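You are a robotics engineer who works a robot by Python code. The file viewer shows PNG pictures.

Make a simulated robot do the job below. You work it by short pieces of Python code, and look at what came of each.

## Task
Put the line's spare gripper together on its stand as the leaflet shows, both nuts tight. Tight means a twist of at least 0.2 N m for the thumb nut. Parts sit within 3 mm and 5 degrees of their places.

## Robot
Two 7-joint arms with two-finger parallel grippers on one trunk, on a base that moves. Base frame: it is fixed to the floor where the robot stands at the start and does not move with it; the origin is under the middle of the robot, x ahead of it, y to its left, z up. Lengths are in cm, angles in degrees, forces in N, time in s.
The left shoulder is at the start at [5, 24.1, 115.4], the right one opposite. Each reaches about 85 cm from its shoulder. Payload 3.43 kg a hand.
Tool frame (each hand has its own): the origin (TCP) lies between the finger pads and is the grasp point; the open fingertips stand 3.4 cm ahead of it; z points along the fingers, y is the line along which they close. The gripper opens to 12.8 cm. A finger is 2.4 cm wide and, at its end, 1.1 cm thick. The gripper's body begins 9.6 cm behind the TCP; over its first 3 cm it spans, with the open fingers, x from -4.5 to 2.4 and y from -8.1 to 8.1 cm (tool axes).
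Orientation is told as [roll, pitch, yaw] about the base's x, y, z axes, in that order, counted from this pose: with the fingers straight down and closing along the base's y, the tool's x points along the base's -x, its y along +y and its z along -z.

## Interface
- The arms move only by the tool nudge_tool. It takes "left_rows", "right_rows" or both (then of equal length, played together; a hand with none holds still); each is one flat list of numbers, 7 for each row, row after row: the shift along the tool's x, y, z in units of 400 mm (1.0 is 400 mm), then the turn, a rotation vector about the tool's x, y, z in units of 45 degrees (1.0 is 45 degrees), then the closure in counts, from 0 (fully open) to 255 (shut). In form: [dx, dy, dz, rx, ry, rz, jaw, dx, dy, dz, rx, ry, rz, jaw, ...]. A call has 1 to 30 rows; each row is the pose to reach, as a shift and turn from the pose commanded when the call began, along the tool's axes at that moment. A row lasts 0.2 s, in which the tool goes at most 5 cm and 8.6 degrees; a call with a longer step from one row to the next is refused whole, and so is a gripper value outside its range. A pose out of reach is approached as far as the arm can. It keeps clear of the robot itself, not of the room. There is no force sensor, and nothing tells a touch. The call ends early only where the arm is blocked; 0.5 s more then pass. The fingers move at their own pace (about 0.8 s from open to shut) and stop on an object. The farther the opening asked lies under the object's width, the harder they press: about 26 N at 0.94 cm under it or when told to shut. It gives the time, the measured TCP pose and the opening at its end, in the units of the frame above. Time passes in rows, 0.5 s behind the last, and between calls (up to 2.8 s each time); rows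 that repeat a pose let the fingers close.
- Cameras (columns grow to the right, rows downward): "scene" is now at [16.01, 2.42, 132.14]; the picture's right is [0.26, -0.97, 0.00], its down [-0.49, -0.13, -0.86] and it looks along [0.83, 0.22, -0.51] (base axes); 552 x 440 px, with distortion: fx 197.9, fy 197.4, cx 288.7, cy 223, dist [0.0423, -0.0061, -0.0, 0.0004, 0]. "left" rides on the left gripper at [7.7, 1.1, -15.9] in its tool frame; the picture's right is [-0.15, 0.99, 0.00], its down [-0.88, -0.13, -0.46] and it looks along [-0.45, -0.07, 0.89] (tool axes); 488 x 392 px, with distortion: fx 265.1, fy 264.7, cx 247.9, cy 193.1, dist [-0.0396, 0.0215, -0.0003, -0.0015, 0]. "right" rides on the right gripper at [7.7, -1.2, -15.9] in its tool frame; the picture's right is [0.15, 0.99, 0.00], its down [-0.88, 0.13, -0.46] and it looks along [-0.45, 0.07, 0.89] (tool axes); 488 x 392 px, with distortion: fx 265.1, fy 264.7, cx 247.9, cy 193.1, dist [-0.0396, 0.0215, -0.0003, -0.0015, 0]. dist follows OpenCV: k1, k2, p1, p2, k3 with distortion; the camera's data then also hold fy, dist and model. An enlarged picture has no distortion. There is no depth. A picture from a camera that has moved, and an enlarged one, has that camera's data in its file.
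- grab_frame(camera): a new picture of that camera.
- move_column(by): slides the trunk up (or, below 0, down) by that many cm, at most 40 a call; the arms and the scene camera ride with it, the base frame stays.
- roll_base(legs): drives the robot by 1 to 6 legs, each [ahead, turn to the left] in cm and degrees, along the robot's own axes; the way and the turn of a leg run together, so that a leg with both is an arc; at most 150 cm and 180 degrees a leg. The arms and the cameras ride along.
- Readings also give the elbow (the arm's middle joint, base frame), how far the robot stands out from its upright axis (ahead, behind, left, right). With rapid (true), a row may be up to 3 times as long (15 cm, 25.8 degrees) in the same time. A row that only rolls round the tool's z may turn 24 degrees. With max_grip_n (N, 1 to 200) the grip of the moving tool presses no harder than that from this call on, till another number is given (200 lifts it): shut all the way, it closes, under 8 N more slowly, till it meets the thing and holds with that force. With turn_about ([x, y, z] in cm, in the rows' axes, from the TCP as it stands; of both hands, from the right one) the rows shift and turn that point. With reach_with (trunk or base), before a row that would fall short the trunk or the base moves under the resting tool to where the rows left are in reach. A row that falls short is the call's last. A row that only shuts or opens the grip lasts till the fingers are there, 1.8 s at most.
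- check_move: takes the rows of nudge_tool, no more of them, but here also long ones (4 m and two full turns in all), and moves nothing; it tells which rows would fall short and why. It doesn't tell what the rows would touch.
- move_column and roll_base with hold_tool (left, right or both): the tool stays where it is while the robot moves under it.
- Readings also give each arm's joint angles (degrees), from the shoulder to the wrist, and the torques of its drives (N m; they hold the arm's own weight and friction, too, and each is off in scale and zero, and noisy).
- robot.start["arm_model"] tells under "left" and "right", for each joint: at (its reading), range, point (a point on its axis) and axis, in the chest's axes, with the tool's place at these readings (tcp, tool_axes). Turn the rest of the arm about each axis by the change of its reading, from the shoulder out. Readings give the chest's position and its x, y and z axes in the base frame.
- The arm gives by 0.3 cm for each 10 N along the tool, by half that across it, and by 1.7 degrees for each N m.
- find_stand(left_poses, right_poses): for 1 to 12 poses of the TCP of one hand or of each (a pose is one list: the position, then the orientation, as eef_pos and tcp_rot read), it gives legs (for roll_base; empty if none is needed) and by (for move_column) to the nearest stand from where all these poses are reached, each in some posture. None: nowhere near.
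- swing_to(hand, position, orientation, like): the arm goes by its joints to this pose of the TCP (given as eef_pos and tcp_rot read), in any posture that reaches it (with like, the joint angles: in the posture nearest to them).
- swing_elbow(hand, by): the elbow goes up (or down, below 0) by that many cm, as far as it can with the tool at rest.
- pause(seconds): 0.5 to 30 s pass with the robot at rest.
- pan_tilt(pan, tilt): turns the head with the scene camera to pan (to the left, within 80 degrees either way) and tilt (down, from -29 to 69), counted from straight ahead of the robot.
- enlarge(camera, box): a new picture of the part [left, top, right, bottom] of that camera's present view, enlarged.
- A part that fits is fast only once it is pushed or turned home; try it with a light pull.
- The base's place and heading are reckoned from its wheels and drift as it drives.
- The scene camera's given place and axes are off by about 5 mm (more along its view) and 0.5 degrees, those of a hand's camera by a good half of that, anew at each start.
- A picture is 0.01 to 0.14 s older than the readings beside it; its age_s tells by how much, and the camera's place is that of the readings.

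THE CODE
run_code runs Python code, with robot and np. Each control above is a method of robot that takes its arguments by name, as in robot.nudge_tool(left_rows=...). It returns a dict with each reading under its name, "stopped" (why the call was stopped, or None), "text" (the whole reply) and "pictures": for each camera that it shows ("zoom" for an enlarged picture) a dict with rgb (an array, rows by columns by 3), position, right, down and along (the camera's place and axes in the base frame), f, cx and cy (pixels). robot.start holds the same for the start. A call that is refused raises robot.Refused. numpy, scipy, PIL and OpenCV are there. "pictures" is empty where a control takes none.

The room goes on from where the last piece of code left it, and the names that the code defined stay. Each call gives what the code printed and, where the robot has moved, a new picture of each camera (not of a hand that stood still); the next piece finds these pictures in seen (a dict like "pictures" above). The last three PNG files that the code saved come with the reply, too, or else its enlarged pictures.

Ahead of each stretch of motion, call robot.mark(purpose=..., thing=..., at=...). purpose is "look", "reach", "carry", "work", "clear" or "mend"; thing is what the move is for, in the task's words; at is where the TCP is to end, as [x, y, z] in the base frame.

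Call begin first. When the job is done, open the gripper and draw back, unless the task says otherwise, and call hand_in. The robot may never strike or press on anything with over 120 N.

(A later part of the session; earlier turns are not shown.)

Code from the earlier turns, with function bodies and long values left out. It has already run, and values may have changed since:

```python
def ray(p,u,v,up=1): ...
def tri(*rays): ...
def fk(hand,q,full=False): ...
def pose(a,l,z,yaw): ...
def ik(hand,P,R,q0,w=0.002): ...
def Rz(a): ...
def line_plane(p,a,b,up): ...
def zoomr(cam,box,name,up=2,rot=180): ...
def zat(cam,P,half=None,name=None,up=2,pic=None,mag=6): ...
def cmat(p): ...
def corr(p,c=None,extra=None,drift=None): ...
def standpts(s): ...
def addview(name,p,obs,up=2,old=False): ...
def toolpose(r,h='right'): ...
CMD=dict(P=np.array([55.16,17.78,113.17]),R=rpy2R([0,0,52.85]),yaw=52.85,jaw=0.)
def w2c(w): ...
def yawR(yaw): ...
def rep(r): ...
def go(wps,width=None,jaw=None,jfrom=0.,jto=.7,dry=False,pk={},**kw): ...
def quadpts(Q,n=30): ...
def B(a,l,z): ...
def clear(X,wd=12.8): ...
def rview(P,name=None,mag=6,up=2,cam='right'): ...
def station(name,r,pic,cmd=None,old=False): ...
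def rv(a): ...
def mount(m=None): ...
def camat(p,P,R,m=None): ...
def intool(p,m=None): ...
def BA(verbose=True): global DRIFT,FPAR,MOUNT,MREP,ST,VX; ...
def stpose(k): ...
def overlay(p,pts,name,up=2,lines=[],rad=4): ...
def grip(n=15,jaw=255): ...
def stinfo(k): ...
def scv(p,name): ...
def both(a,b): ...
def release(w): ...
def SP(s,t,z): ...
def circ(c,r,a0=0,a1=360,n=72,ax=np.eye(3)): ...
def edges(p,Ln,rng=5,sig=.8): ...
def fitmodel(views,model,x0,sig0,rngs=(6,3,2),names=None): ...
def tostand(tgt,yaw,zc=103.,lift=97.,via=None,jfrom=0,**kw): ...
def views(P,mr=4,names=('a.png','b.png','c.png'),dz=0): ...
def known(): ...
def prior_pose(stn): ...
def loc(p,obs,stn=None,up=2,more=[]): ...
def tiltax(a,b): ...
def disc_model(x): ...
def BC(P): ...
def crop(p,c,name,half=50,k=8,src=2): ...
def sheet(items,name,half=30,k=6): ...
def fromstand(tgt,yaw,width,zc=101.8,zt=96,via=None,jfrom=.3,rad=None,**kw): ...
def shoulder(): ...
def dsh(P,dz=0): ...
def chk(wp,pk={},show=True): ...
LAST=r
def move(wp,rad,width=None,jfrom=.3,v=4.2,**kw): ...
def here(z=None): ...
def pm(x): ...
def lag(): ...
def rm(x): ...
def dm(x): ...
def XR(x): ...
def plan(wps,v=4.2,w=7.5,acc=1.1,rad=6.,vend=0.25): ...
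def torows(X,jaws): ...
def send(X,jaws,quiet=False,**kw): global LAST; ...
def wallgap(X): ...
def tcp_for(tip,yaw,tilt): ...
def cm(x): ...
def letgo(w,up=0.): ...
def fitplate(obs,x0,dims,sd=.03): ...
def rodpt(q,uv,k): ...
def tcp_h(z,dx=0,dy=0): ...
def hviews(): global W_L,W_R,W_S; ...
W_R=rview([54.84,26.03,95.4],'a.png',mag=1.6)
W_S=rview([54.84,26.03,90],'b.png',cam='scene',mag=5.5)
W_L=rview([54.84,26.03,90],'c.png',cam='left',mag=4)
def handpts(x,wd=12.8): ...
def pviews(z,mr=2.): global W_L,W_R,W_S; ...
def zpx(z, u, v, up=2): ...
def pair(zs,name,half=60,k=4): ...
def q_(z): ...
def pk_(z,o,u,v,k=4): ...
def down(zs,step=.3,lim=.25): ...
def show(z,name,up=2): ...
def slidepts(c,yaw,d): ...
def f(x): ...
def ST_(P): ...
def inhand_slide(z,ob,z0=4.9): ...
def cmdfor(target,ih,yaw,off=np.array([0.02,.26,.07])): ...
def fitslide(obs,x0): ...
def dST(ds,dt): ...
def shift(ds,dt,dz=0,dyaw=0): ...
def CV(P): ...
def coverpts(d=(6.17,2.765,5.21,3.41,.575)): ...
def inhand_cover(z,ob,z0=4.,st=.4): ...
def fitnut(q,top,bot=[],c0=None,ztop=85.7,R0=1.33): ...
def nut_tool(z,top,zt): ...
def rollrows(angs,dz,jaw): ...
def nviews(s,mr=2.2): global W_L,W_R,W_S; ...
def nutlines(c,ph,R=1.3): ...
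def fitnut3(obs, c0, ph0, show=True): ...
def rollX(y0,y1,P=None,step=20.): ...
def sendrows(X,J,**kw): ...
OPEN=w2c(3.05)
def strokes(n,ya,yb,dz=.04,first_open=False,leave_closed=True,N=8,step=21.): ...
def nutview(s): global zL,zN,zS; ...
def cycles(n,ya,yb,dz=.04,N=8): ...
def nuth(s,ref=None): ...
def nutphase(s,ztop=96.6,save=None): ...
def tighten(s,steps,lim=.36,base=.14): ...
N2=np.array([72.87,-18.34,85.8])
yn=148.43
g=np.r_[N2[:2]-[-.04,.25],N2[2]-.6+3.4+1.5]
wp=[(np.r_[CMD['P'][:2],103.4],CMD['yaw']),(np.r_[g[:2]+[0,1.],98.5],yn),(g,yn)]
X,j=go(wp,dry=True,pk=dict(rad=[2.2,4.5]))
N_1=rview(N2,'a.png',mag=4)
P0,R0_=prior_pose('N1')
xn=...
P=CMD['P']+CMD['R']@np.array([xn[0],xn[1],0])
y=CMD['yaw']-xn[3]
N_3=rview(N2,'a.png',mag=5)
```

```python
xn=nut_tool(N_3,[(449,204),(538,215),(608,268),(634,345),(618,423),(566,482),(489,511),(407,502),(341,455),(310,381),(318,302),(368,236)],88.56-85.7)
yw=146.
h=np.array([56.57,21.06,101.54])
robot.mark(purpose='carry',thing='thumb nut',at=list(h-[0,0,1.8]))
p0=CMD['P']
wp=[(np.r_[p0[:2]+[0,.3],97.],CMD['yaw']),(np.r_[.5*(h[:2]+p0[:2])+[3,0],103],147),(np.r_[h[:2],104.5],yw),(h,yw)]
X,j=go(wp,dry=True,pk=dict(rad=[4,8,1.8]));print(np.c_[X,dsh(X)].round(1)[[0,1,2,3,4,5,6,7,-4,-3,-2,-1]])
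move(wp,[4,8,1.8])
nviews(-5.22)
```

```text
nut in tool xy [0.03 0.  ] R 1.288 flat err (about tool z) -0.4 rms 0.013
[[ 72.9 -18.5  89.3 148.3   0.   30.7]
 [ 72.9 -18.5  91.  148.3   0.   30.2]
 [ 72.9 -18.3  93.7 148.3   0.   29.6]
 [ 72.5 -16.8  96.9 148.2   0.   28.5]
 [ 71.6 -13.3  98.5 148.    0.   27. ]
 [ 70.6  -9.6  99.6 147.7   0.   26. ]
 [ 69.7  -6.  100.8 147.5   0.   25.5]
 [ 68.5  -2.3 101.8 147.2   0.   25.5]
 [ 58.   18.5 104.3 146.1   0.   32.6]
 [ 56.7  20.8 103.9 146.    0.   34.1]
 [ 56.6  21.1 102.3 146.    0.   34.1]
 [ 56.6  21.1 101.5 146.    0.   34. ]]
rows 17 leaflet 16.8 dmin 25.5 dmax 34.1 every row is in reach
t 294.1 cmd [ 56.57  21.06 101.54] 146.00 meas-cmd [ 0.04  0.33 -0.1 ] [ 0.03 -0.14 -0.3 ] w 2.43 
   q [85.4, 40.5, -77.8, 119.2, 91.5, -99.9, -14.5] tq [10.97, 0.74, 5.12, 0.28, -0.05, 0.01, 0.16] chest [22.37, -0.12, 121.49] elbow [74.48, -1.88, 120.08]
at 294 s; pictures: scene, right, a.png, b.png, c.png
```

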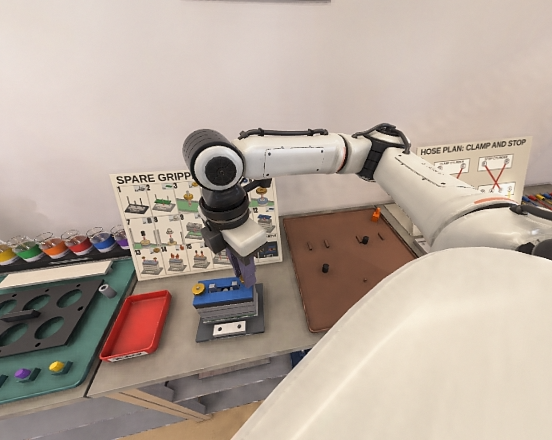

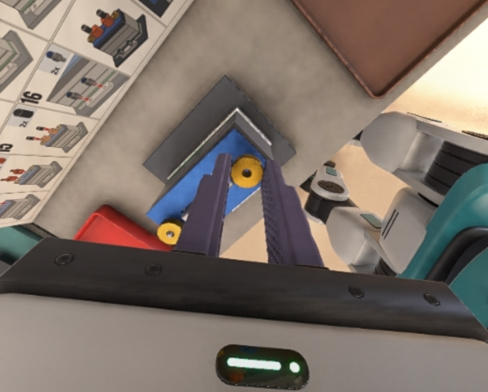

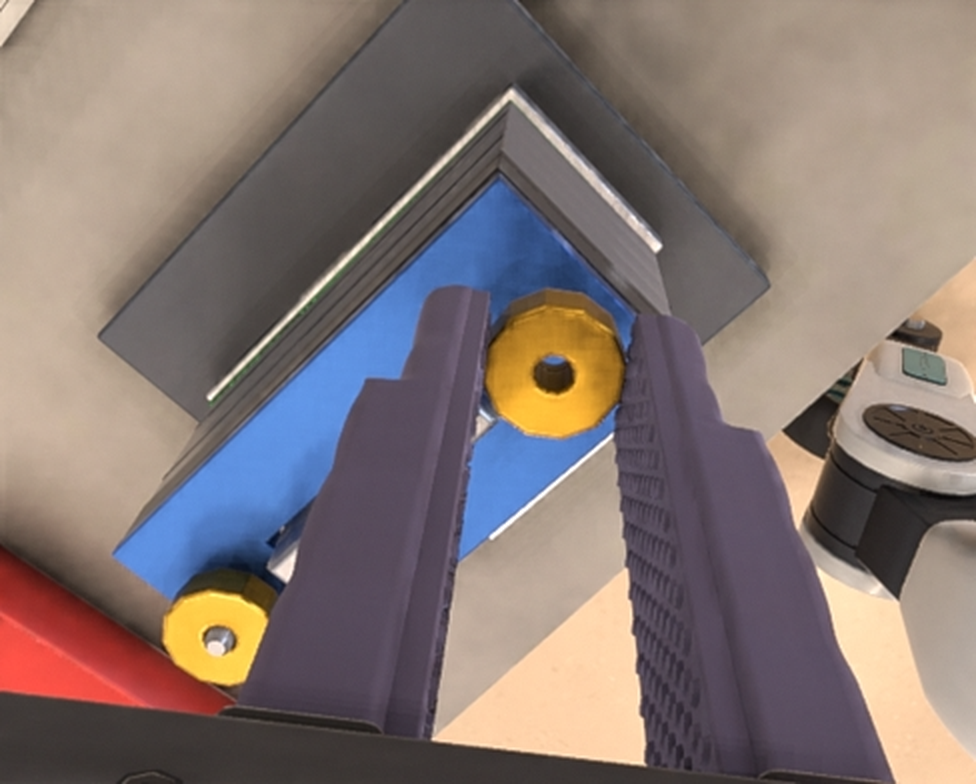

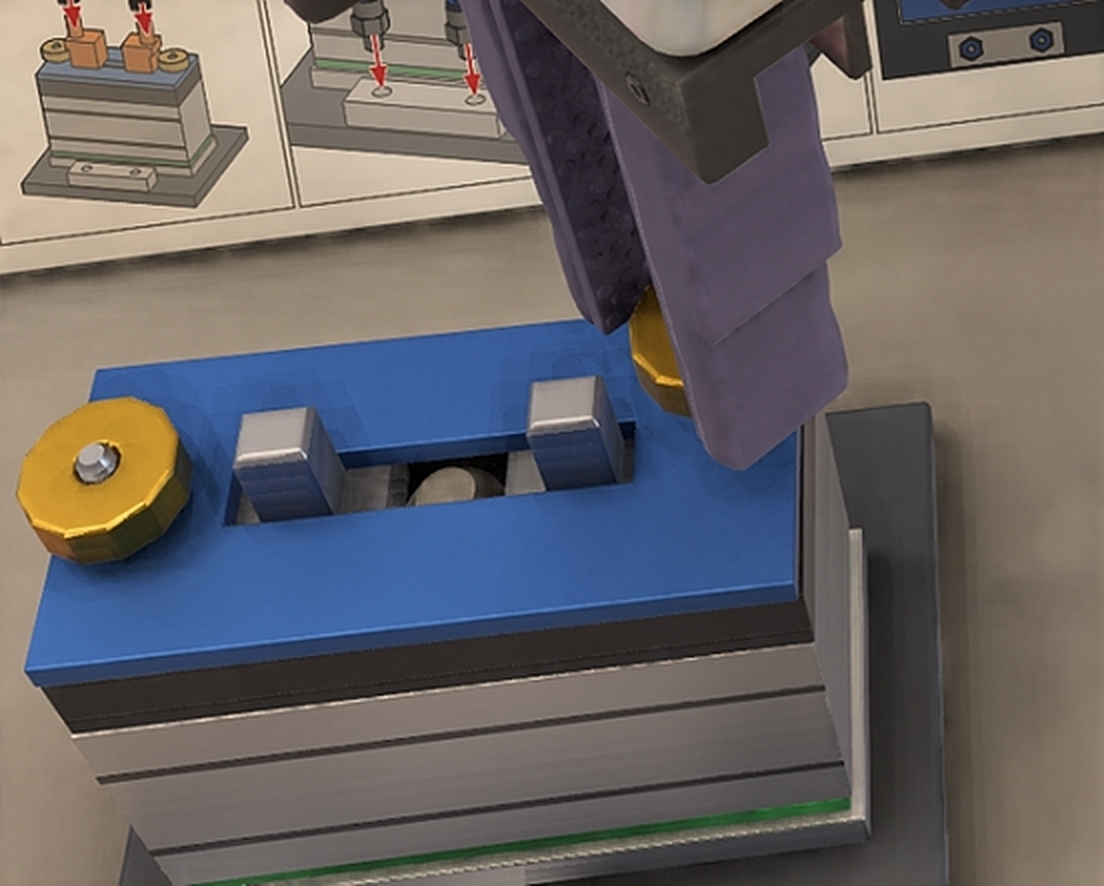

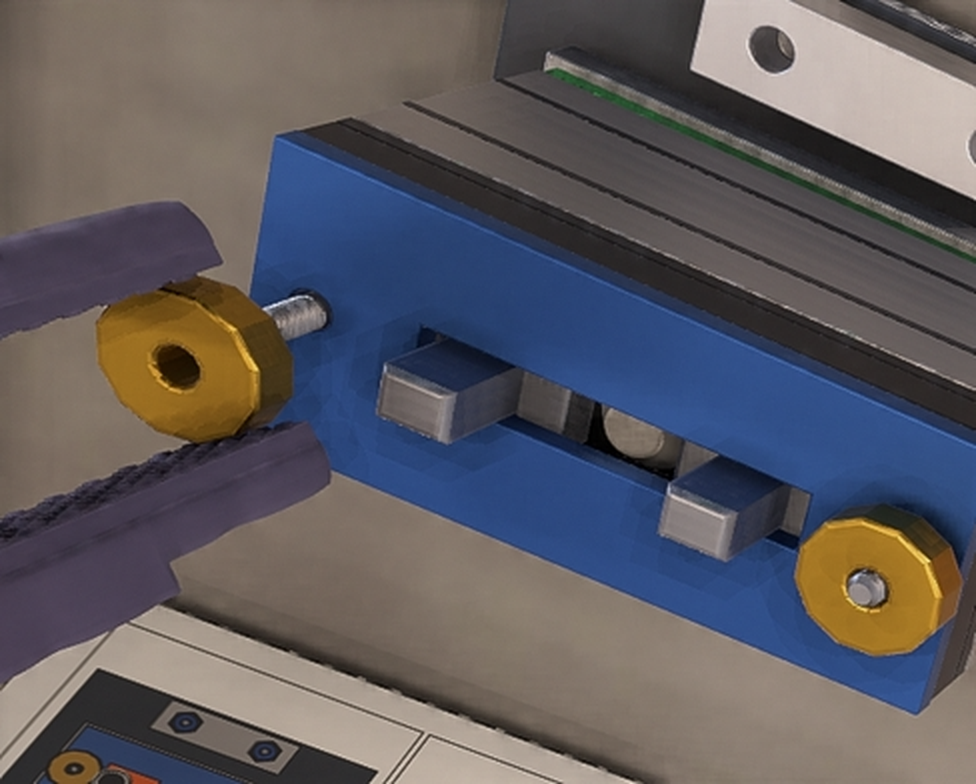

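```python
qR=loc(W_R,{'cBR':(499,180),'cBL':(113,555),'rodL':(215,647),'plBR':(512,90),'plFR':(662,247),'plBL':(207,398)},'W')
qL=loc(W_L,{'cFR':(277,137),'cBL':(918,714),'rodL':(860,591),'postR':(414,406),'postL':(694,525),'holeR':(772,49)})
qS=loc(W_S,{'cFL':(24,670),'cFR':(797,583),'cBL':(97,370),'rodL':(91,456),'postL':(273,431),'postR':(565,402)})
Pn,e=tri(ray(qR,554,374,2),ray(qL,175,367,2)); print(ST_(Pn),e)
P,R=stpose('W'); c=P+R@np.array([xn[0],xn[1],88.56-85.7]); print('nut ring top by hand pose',ST_(c))
x=fitnut3([(qR,[(545,306),(584,312),(613,336),(626,369),(617,402),(595,428),(561,439),(525,435),(497,414),(485,382),(489,349),(510,321)],[]),
 (qL,[(97,325),(99,363),(124,402),(163,432),(203,444),(258,370),(235,331),(198,301)],[(292,352),(291,391),(235,287)]),(qS,[(630,321),(637,364),(657,383)],[(668,410)])],c,CMD['yaw']+15)
```

```text
right loc [ 0.02 -0.01  0.09  0.02 -0.04 -0.01] res [ 0.1  0.2 -0.6 -0.1  0.4  0.4  0.1 -0.8 -0.1  0.2 -0.1 -0. ]
W true [ 56.65  21.38 101.59] true-cmd [0.08 0.32 0.05] [-0.03 -0.19 -0.31]
left loc [ 0.14  0.   -0.05 -0.03 -0.03  0.05] res [-0.6 -0.7 -0.2 -0.3  0.5  0.7  0.1 -0.4  0.4  0.1 -0.1  0.6]
scene loc [-0.1   0.02  0.1   0.05 -0.01  0.03] res [ 0.6  0.5 -0.5  0.2  0.  -0.3  0.2 -0.6 -0.3  0.4 -0.1 -0.3]
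[-5.2   0.09 98.77] [0.006, 0.006]
nut ring top by hand pose [-5.21  0.07 98.73]
nut [-5.17  0.06 98.73] [161.33   1.27   0.9 ] res [-1.  1. -2.  1. -1. -1. -1. -2.  2. -1.  1. -1.  1.  0.  1. -0.  0.  1. -3.  1. -2.  0. -1.  0.  1. -2.  1. -1. -1. -1. -3. -2. -1. -2. -0. -1.  1. -2.  0.
 -2.  1.  4.  2.  2. -0. -0.  1.  0. -2. -9.  1. -2. -1.  0.]
at 294 s; pictures: none, as the robot has not moved
```

```python
P=CMD['P']+dST(-.025,-.07); y=CMD['yaw']
send([np.r_[P[:2],z,y] for z in (101.35,101.1,100.85,100.6)],[255]*4); print('lag',lag())
if lag()<.18: down([100.1,99.72],step=.2,lim=.2)
nutview(-5.22)
```

```text
t 295.2 cmd [ 56.51  21.01 100.6 ] 146.00 meas-cmd [-0.15  0.29  0.11] [-0.14 -0.03 -0.3 ] w 2.43 
   q [84.4, 40.8, -78.4, 119.7, 90.2, -99.1, -14.4] tq [11.12, 0.6, 4.97, 0.26, -0.03, 0.01, 0.1] chest [22.37, -0.12, 121.49] elbow [74.58, -2.09, 119.62]
lag 0.10999999999999943
z 100.1 lag -0.05 xy [0.05 0.25] [11.25, 0.42, 5.12, 0.12]
z 99.72 lag 0.08 xy [0.07 0.35] [10.27, 0.83, 4.39, 0.26]
at 297 s; pictures: scene, right, a.png, b.png, c.png
```

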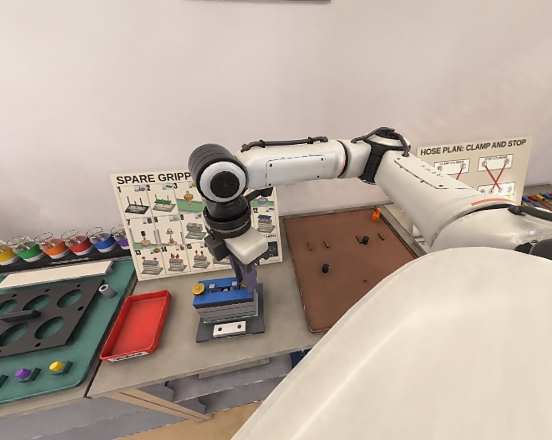

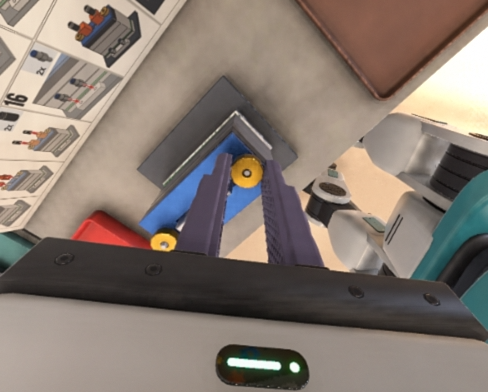

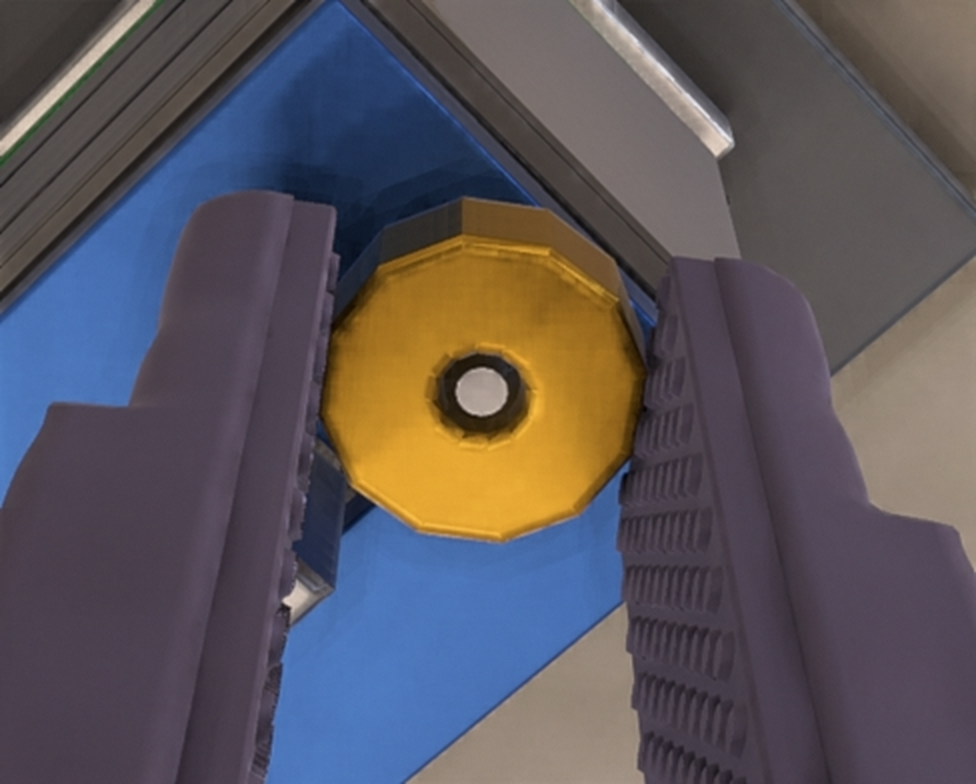

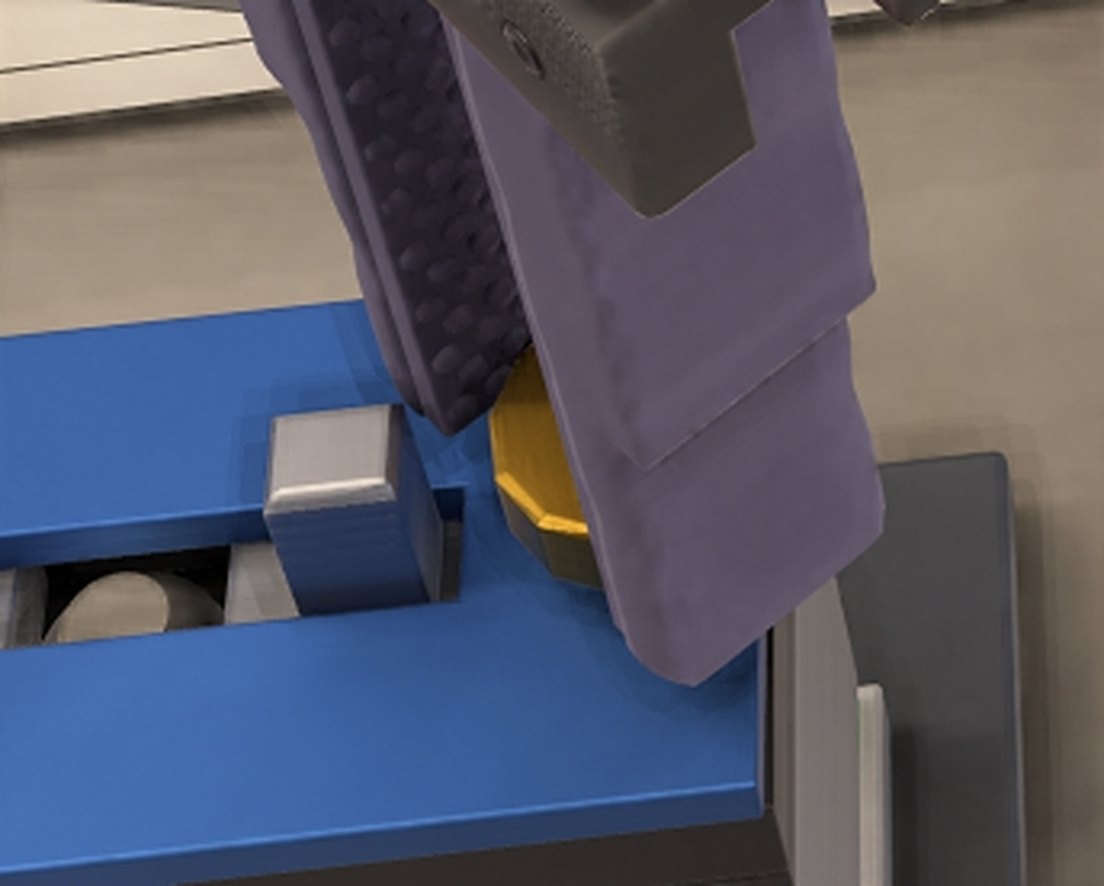

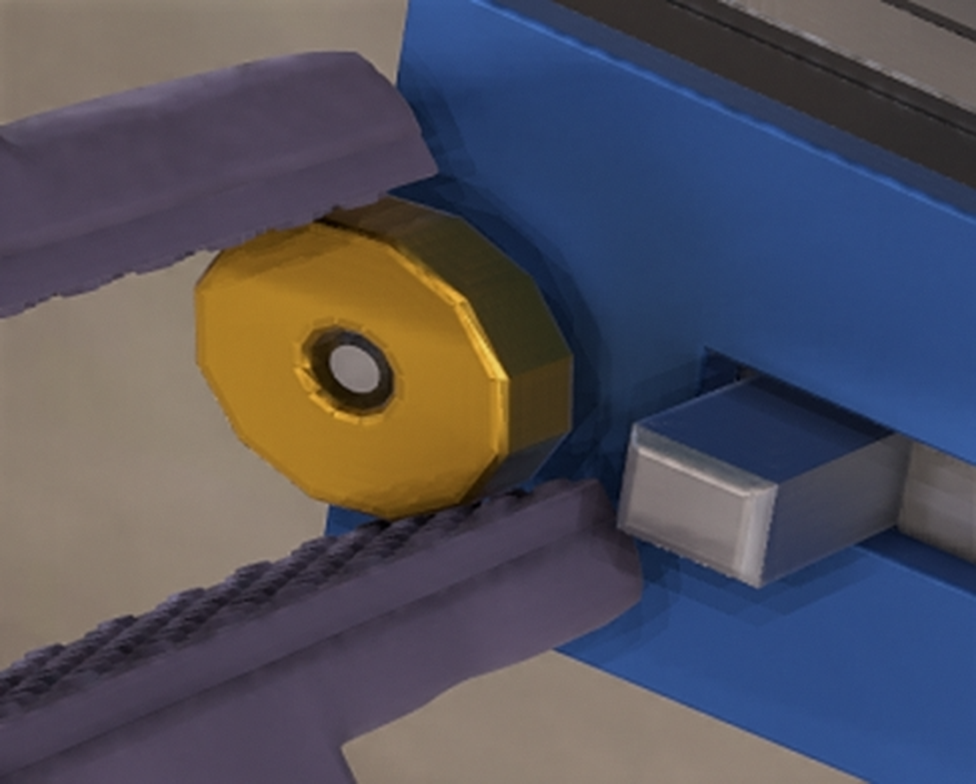

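```python
robot.mark(purpose='work',thing='thumb nut',at=list(CMD['P']))
P=CMD['P'].copy()
X=[np.r_[P-[0,0,.01*k],146-75*k/5,0] for k in range(1,6)]; send(X,[255]*5); print('lag',lag())
ph0,_=nutphase(-5.22,96.9)
nutview(-5.22)
```

```text
t 298.0 cmd [56.51 21.01 99.67] 71.00 meas-cmd [0.1  0.36 0.11] [ 0.09 -0.03 -0.2 ] w 2.44 
   q [84.2, 40.9, -79.4, 119.8, 89.4, -98.2, 60.5] tq [10.25, 0.48, 3.86, 0.3, 0.73, -0.34, 0.19] chest [22.49, 0.01, 121.33] elbow [74.73, -2.25, 119.56]
lag 0.10999999999999943
nut xy [ 0.04 -0.  ] apothem 1.217 flat err -1.2  world phase 12.2 cost 285
at 298 s; pictures: scene, right, a.png, b.png, c.png
```

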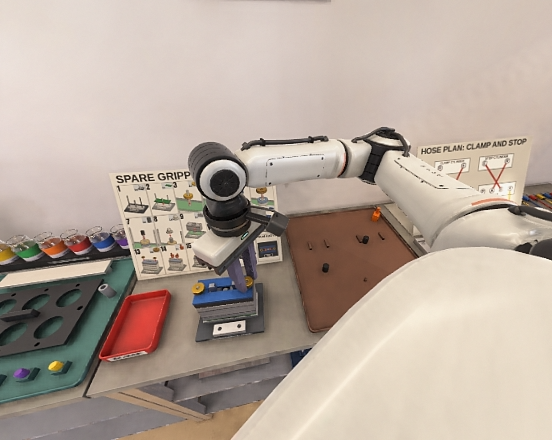

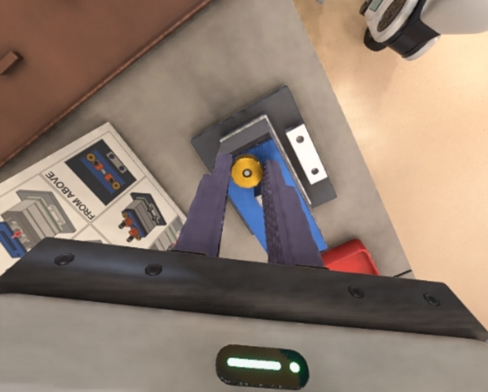

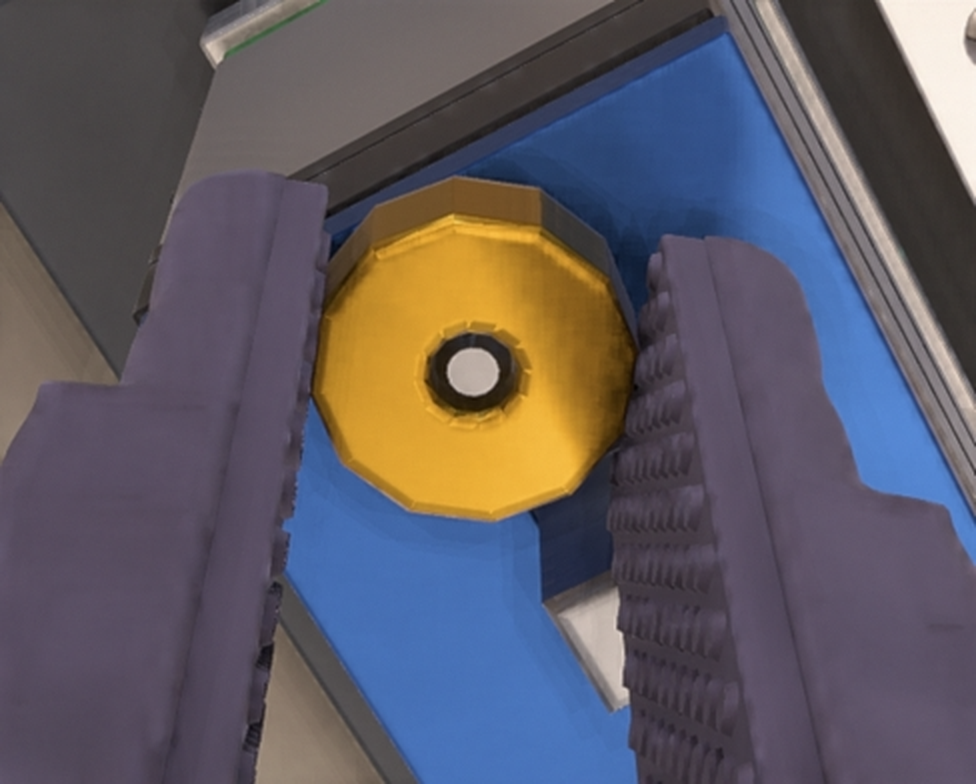

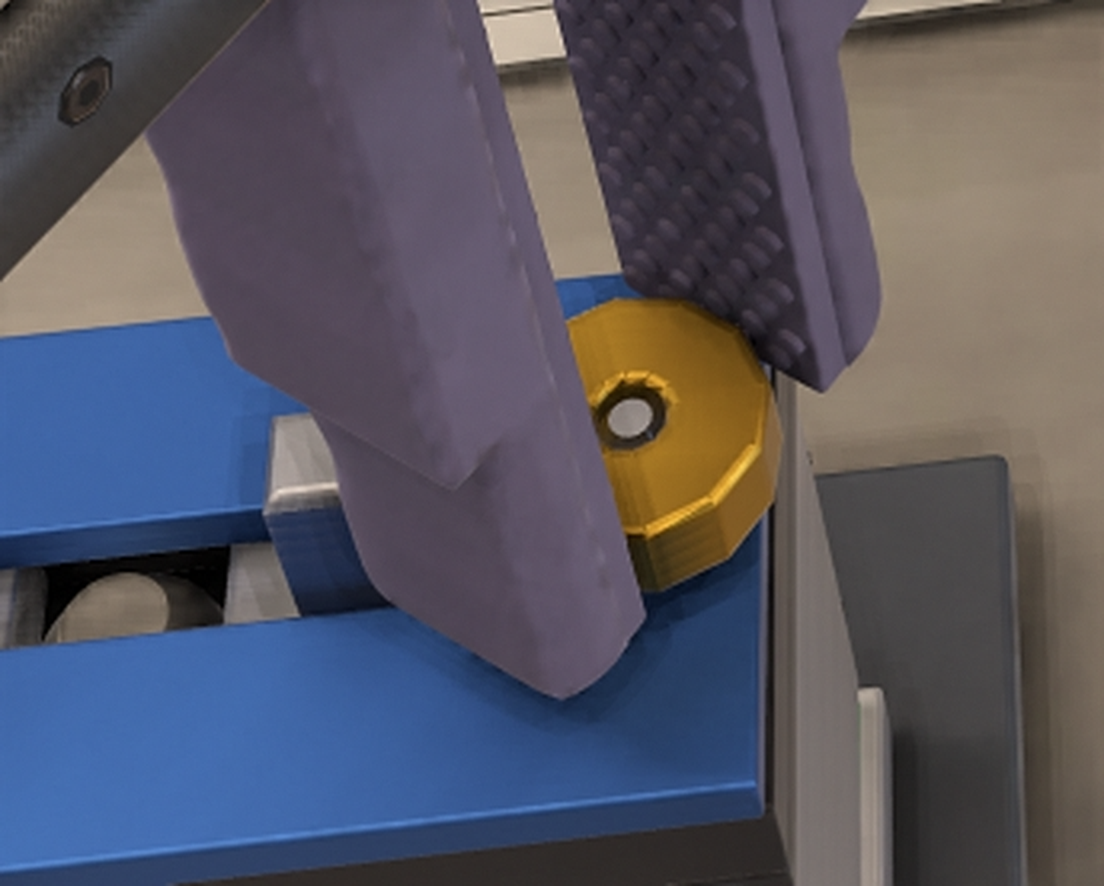

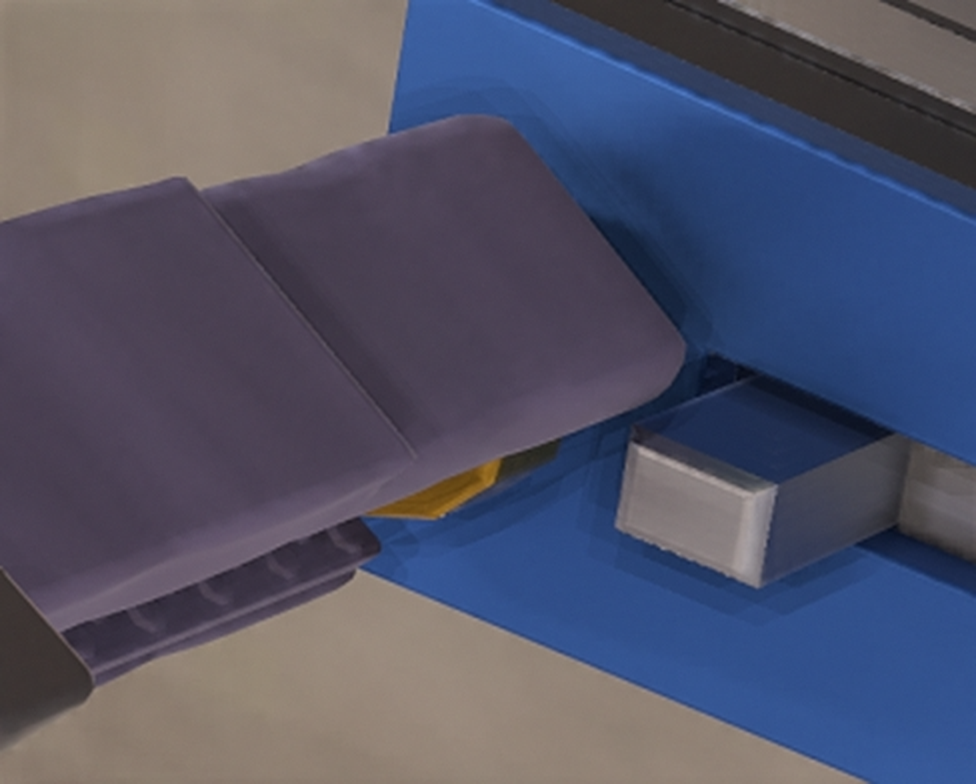

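```python
def cycles(n,ya,yb,dz=.04,N=8):
    X=[];J=[];P=CMD['P'].copy(); y0=CMD['yaw']
    for i in range(n):
        X.append(np.r_[P,y0,0]); J.append(OPEN)
        for k in range(1,5): P=P-[0,0,dz/8]; X.append(np.r_[P,y0+(ya-y0)*k/4,0]); J.append(OPEN)
        X.append(np.r_[P,ya,0]); J.append(255)
        for k in range(1,5): P=P-[0,0,dz/8]; X.append(np.r_[P,ya+(yb-ya)*k/4,0]); J.append(255)
        y0=yb
    t0=LAST['time']; sendrows(X,J,max_grip_n=N); print('t',LAST['time'],'z %.2f'%CMD['P'][2],'lag %.2f'%lag(),'w',LAST['right_gripper_width'],LAST['right_joint torques'])
ZT=96.9
for k in range(3):
    cycles(3,147.5,69.5,dz=.03); ZT-=.065; ph,fe=nutphase(-5.22,ZT); d=(ph-ph0+15)%30-15; print('phase step %.1f (free: 6)'%d); ph0=ph
    if abs(d-6)>4: break
nutview(-5.22)
```

```text
t 308.6 z 99.58 lag 0.02 w 2.56 [10.43, 0.76, 4.49, 1.03, 0.82, -0.17, 0.21]
nut xy [-0.03  0.01] apothem 1.222 flat err -12.7  world phase 22.2 cost 271
phase step 10.0 (free: 6)
at 309 s; pictures: scene, a.png, b.png, c.png
```

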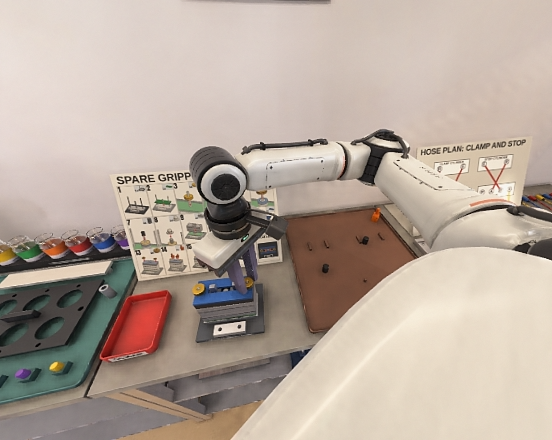

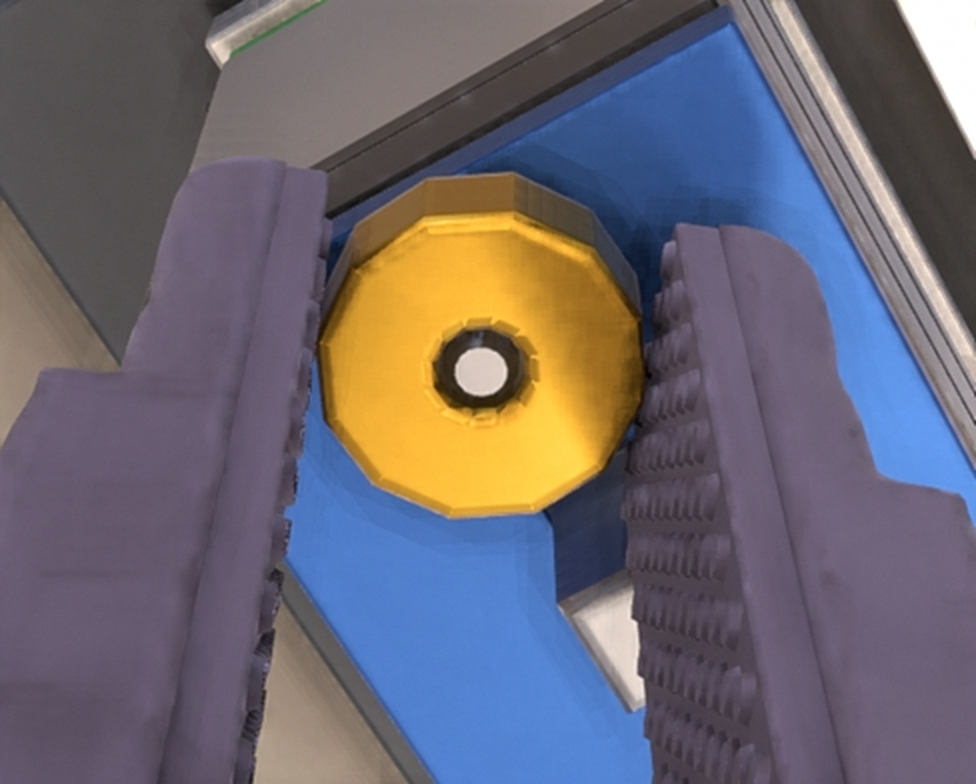

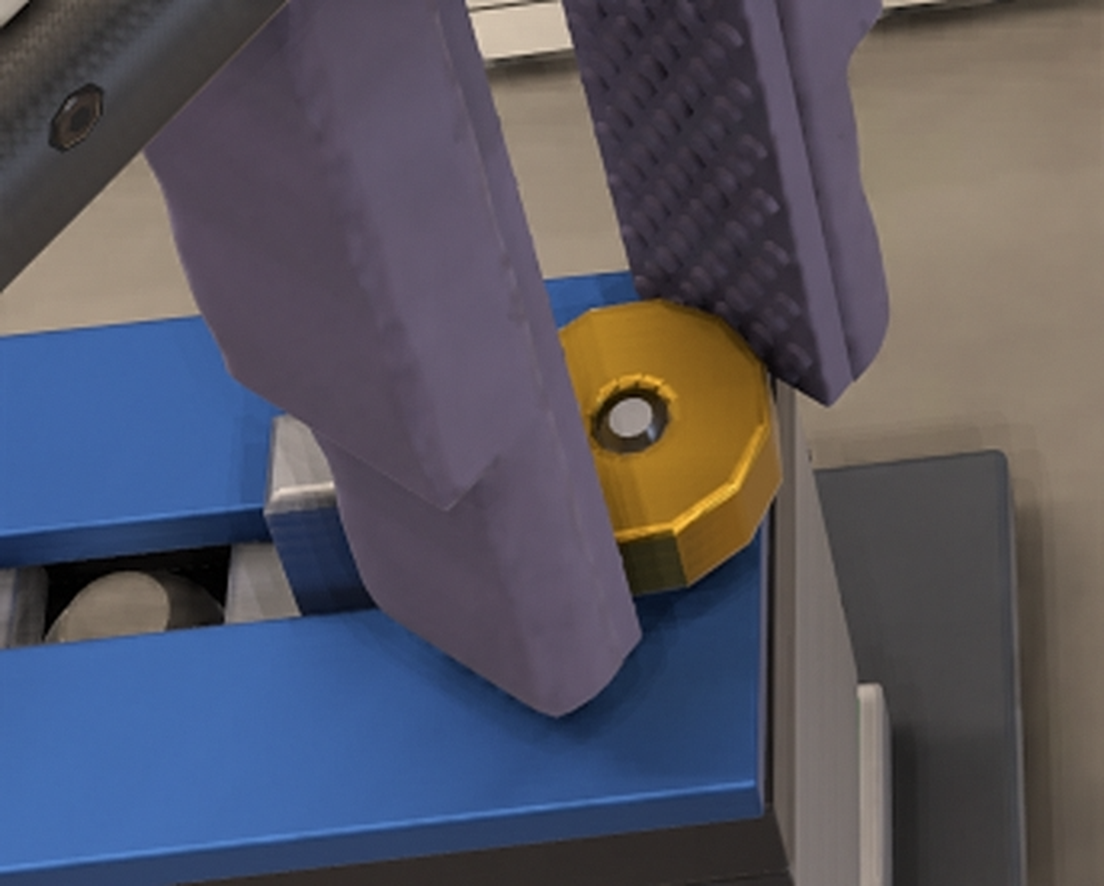

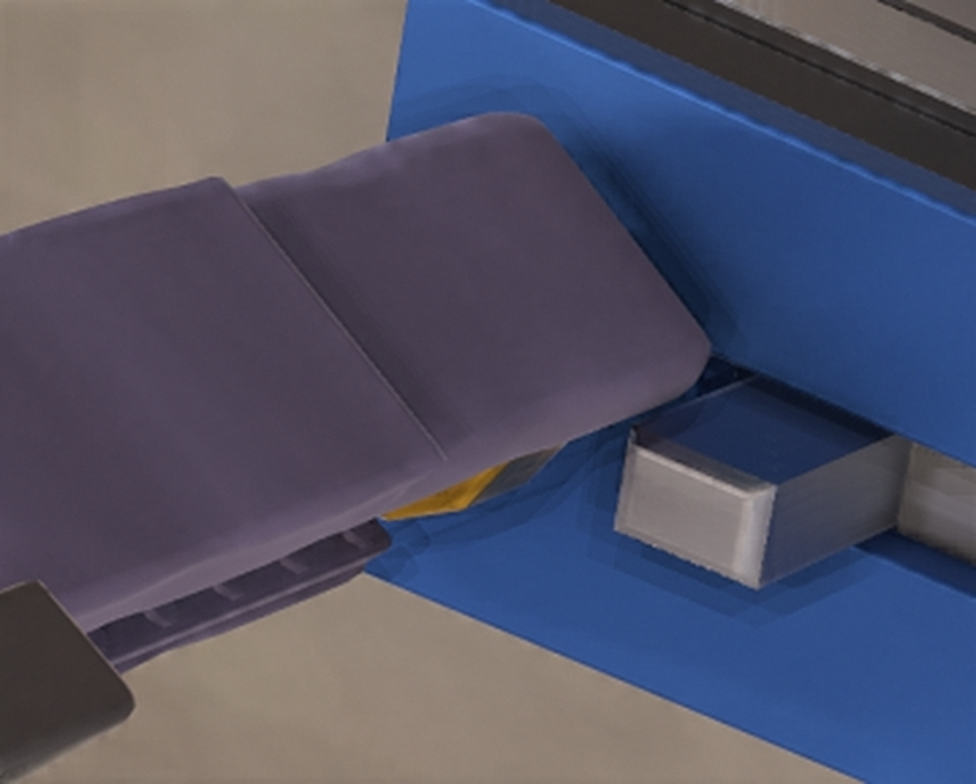

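```python
for k in range(4):
    cycles(3,147.5,69.5,dz=.03); ZT-=.065; ph,fe=nutphase(-5.22,ZT); d=(ph-ph0+15)%30-15; print('phase step %.1f (free: 6)'%d); ph0=ph
    if LAST['right_joint torques'][6]>.3: break
nutview(-5.22)
```

```text
t 319.0 z 99.49 lag -0.08 w 2.48 [10.36, -0.6, 4.57, 0.73, 1.38, -0.08, 0.17]
nut xy [-0.02  0.01] apothem 1.227 flat err -0.9  world phase 10.4 cost 286
phase step -11.8 (free: 6)
t 329.7 z 99.40 lag 0.01 w 2.53 [10.71, 0.36, 4.99, 0.15, 0.55, 0.2, 0.19]
nut xy [-0.11  0.01] apothem 1.223 flat err -7.6  world phase 17.1 cost 263
phase step 6.7 (free: 6)
t 340.8 z 99.31 lag 0.05 w 2.56 [10.37, 0.35, 4.74, 0.97, 0.95, -0.13, 0.2]
nut xy [-0.05  0.  ] apothem 1.219 flat err -13.1  world phase 22.6 cost 265
phase step 5.5 (free: 6)
t 351.2 z 99.22 lag 0.08 w 2.48 [11.02, 0.34, 5.03, 0.02, 0.1, -0.04, 0.13]
nut xy [-0.03  0.  ] apothem 1.222 flat err -0.7  world phase 10.2 cost 296
phase step -12.5 (free: 6)
at 351 s; pictures: scene, right, a.png, b.png, c.png
```

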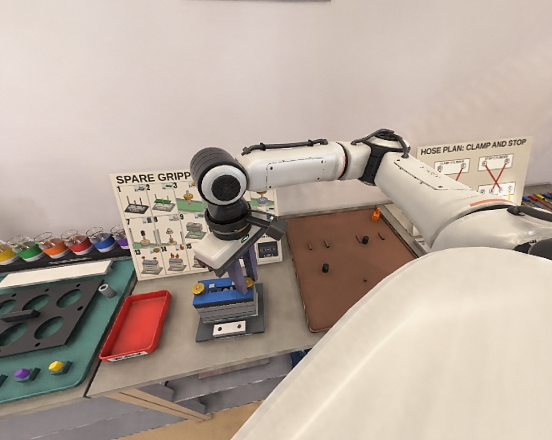

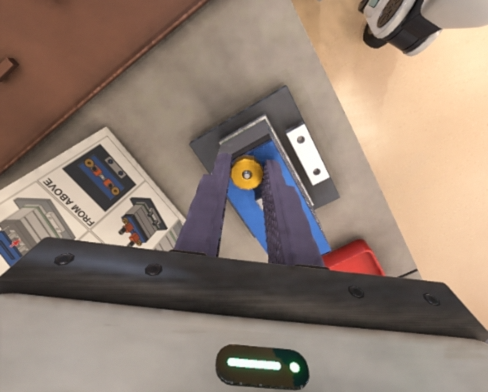

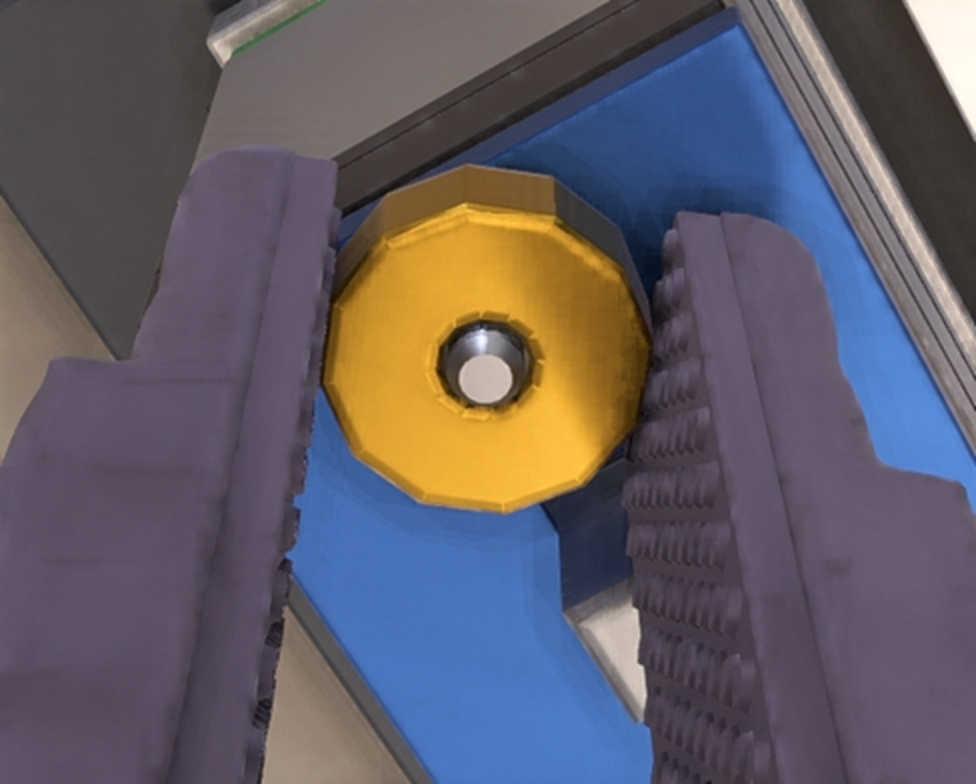

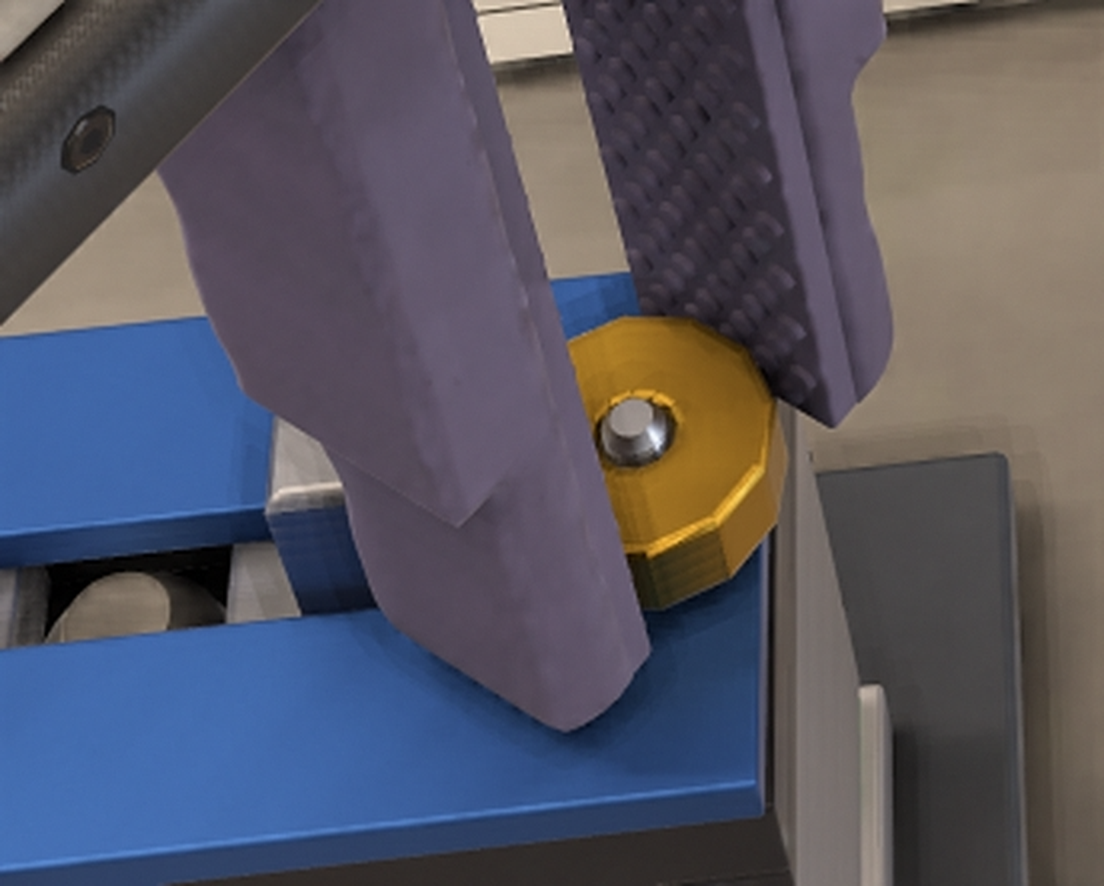

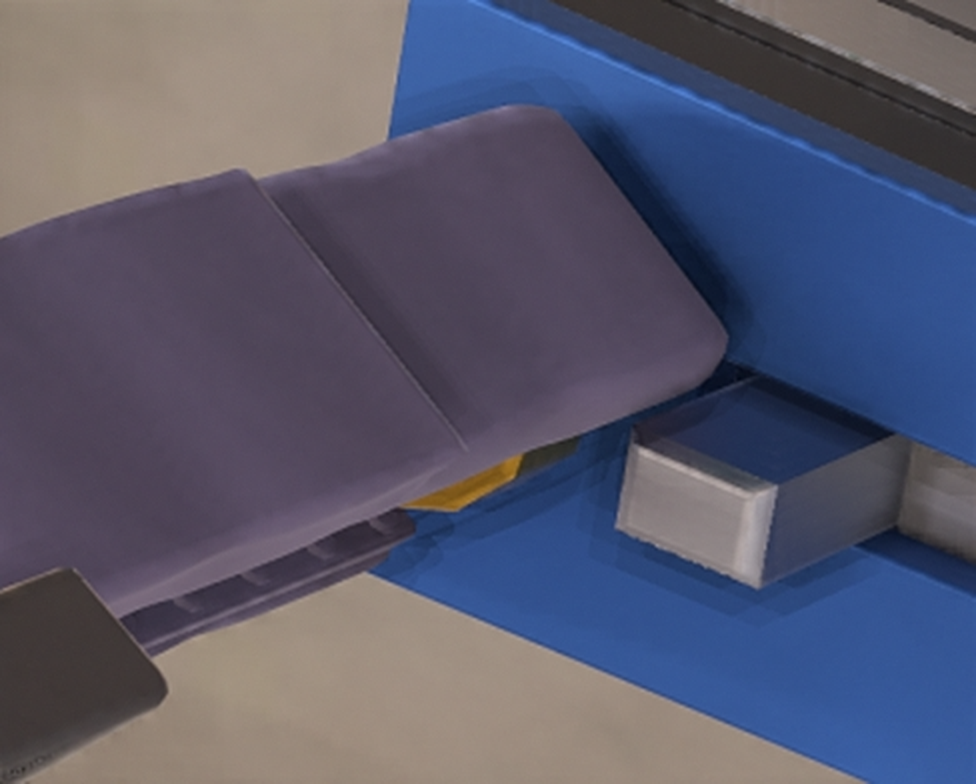

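```python
for k in range(5):
    cycles(1,147.5,69.5,dz=.025); ph,fe=nutphase(-5.22,96.6); d=(ph-ph0+15)%30-15; print('phase step %.1f (free: 12)'%d); ph0=ph
    if abs(d-12)>3.5 and abs(d+18)>3.5 or LAST['right_joint torques'][6]>.27: break
nutview(-5.22)
```

```text
t 355.3 z 99.20 lag 0.00 w 2.55 [10.54, 0.67, 4.7, 0.4, 0.15, 0.01, 0.04]
nut xy [-0.06  0.01] apothem 1.223 flat err -12.7  world phase 22.2 cost 288
phase step 12.0 (free: 12)
t 359.2 z 99.17 lag -0.01 w 2.51 [10.34, 0.64, 4.66, 1.09, 0.89, -0.18, 0.19]
nut xy [-0.01  0.  ] apothem 1.221 flat err -1.2  world phase 10.7 cost 282
phase step -11.5 (free: 12)
at 359 s; pictures: scene, a.png, b.png, c.png
```

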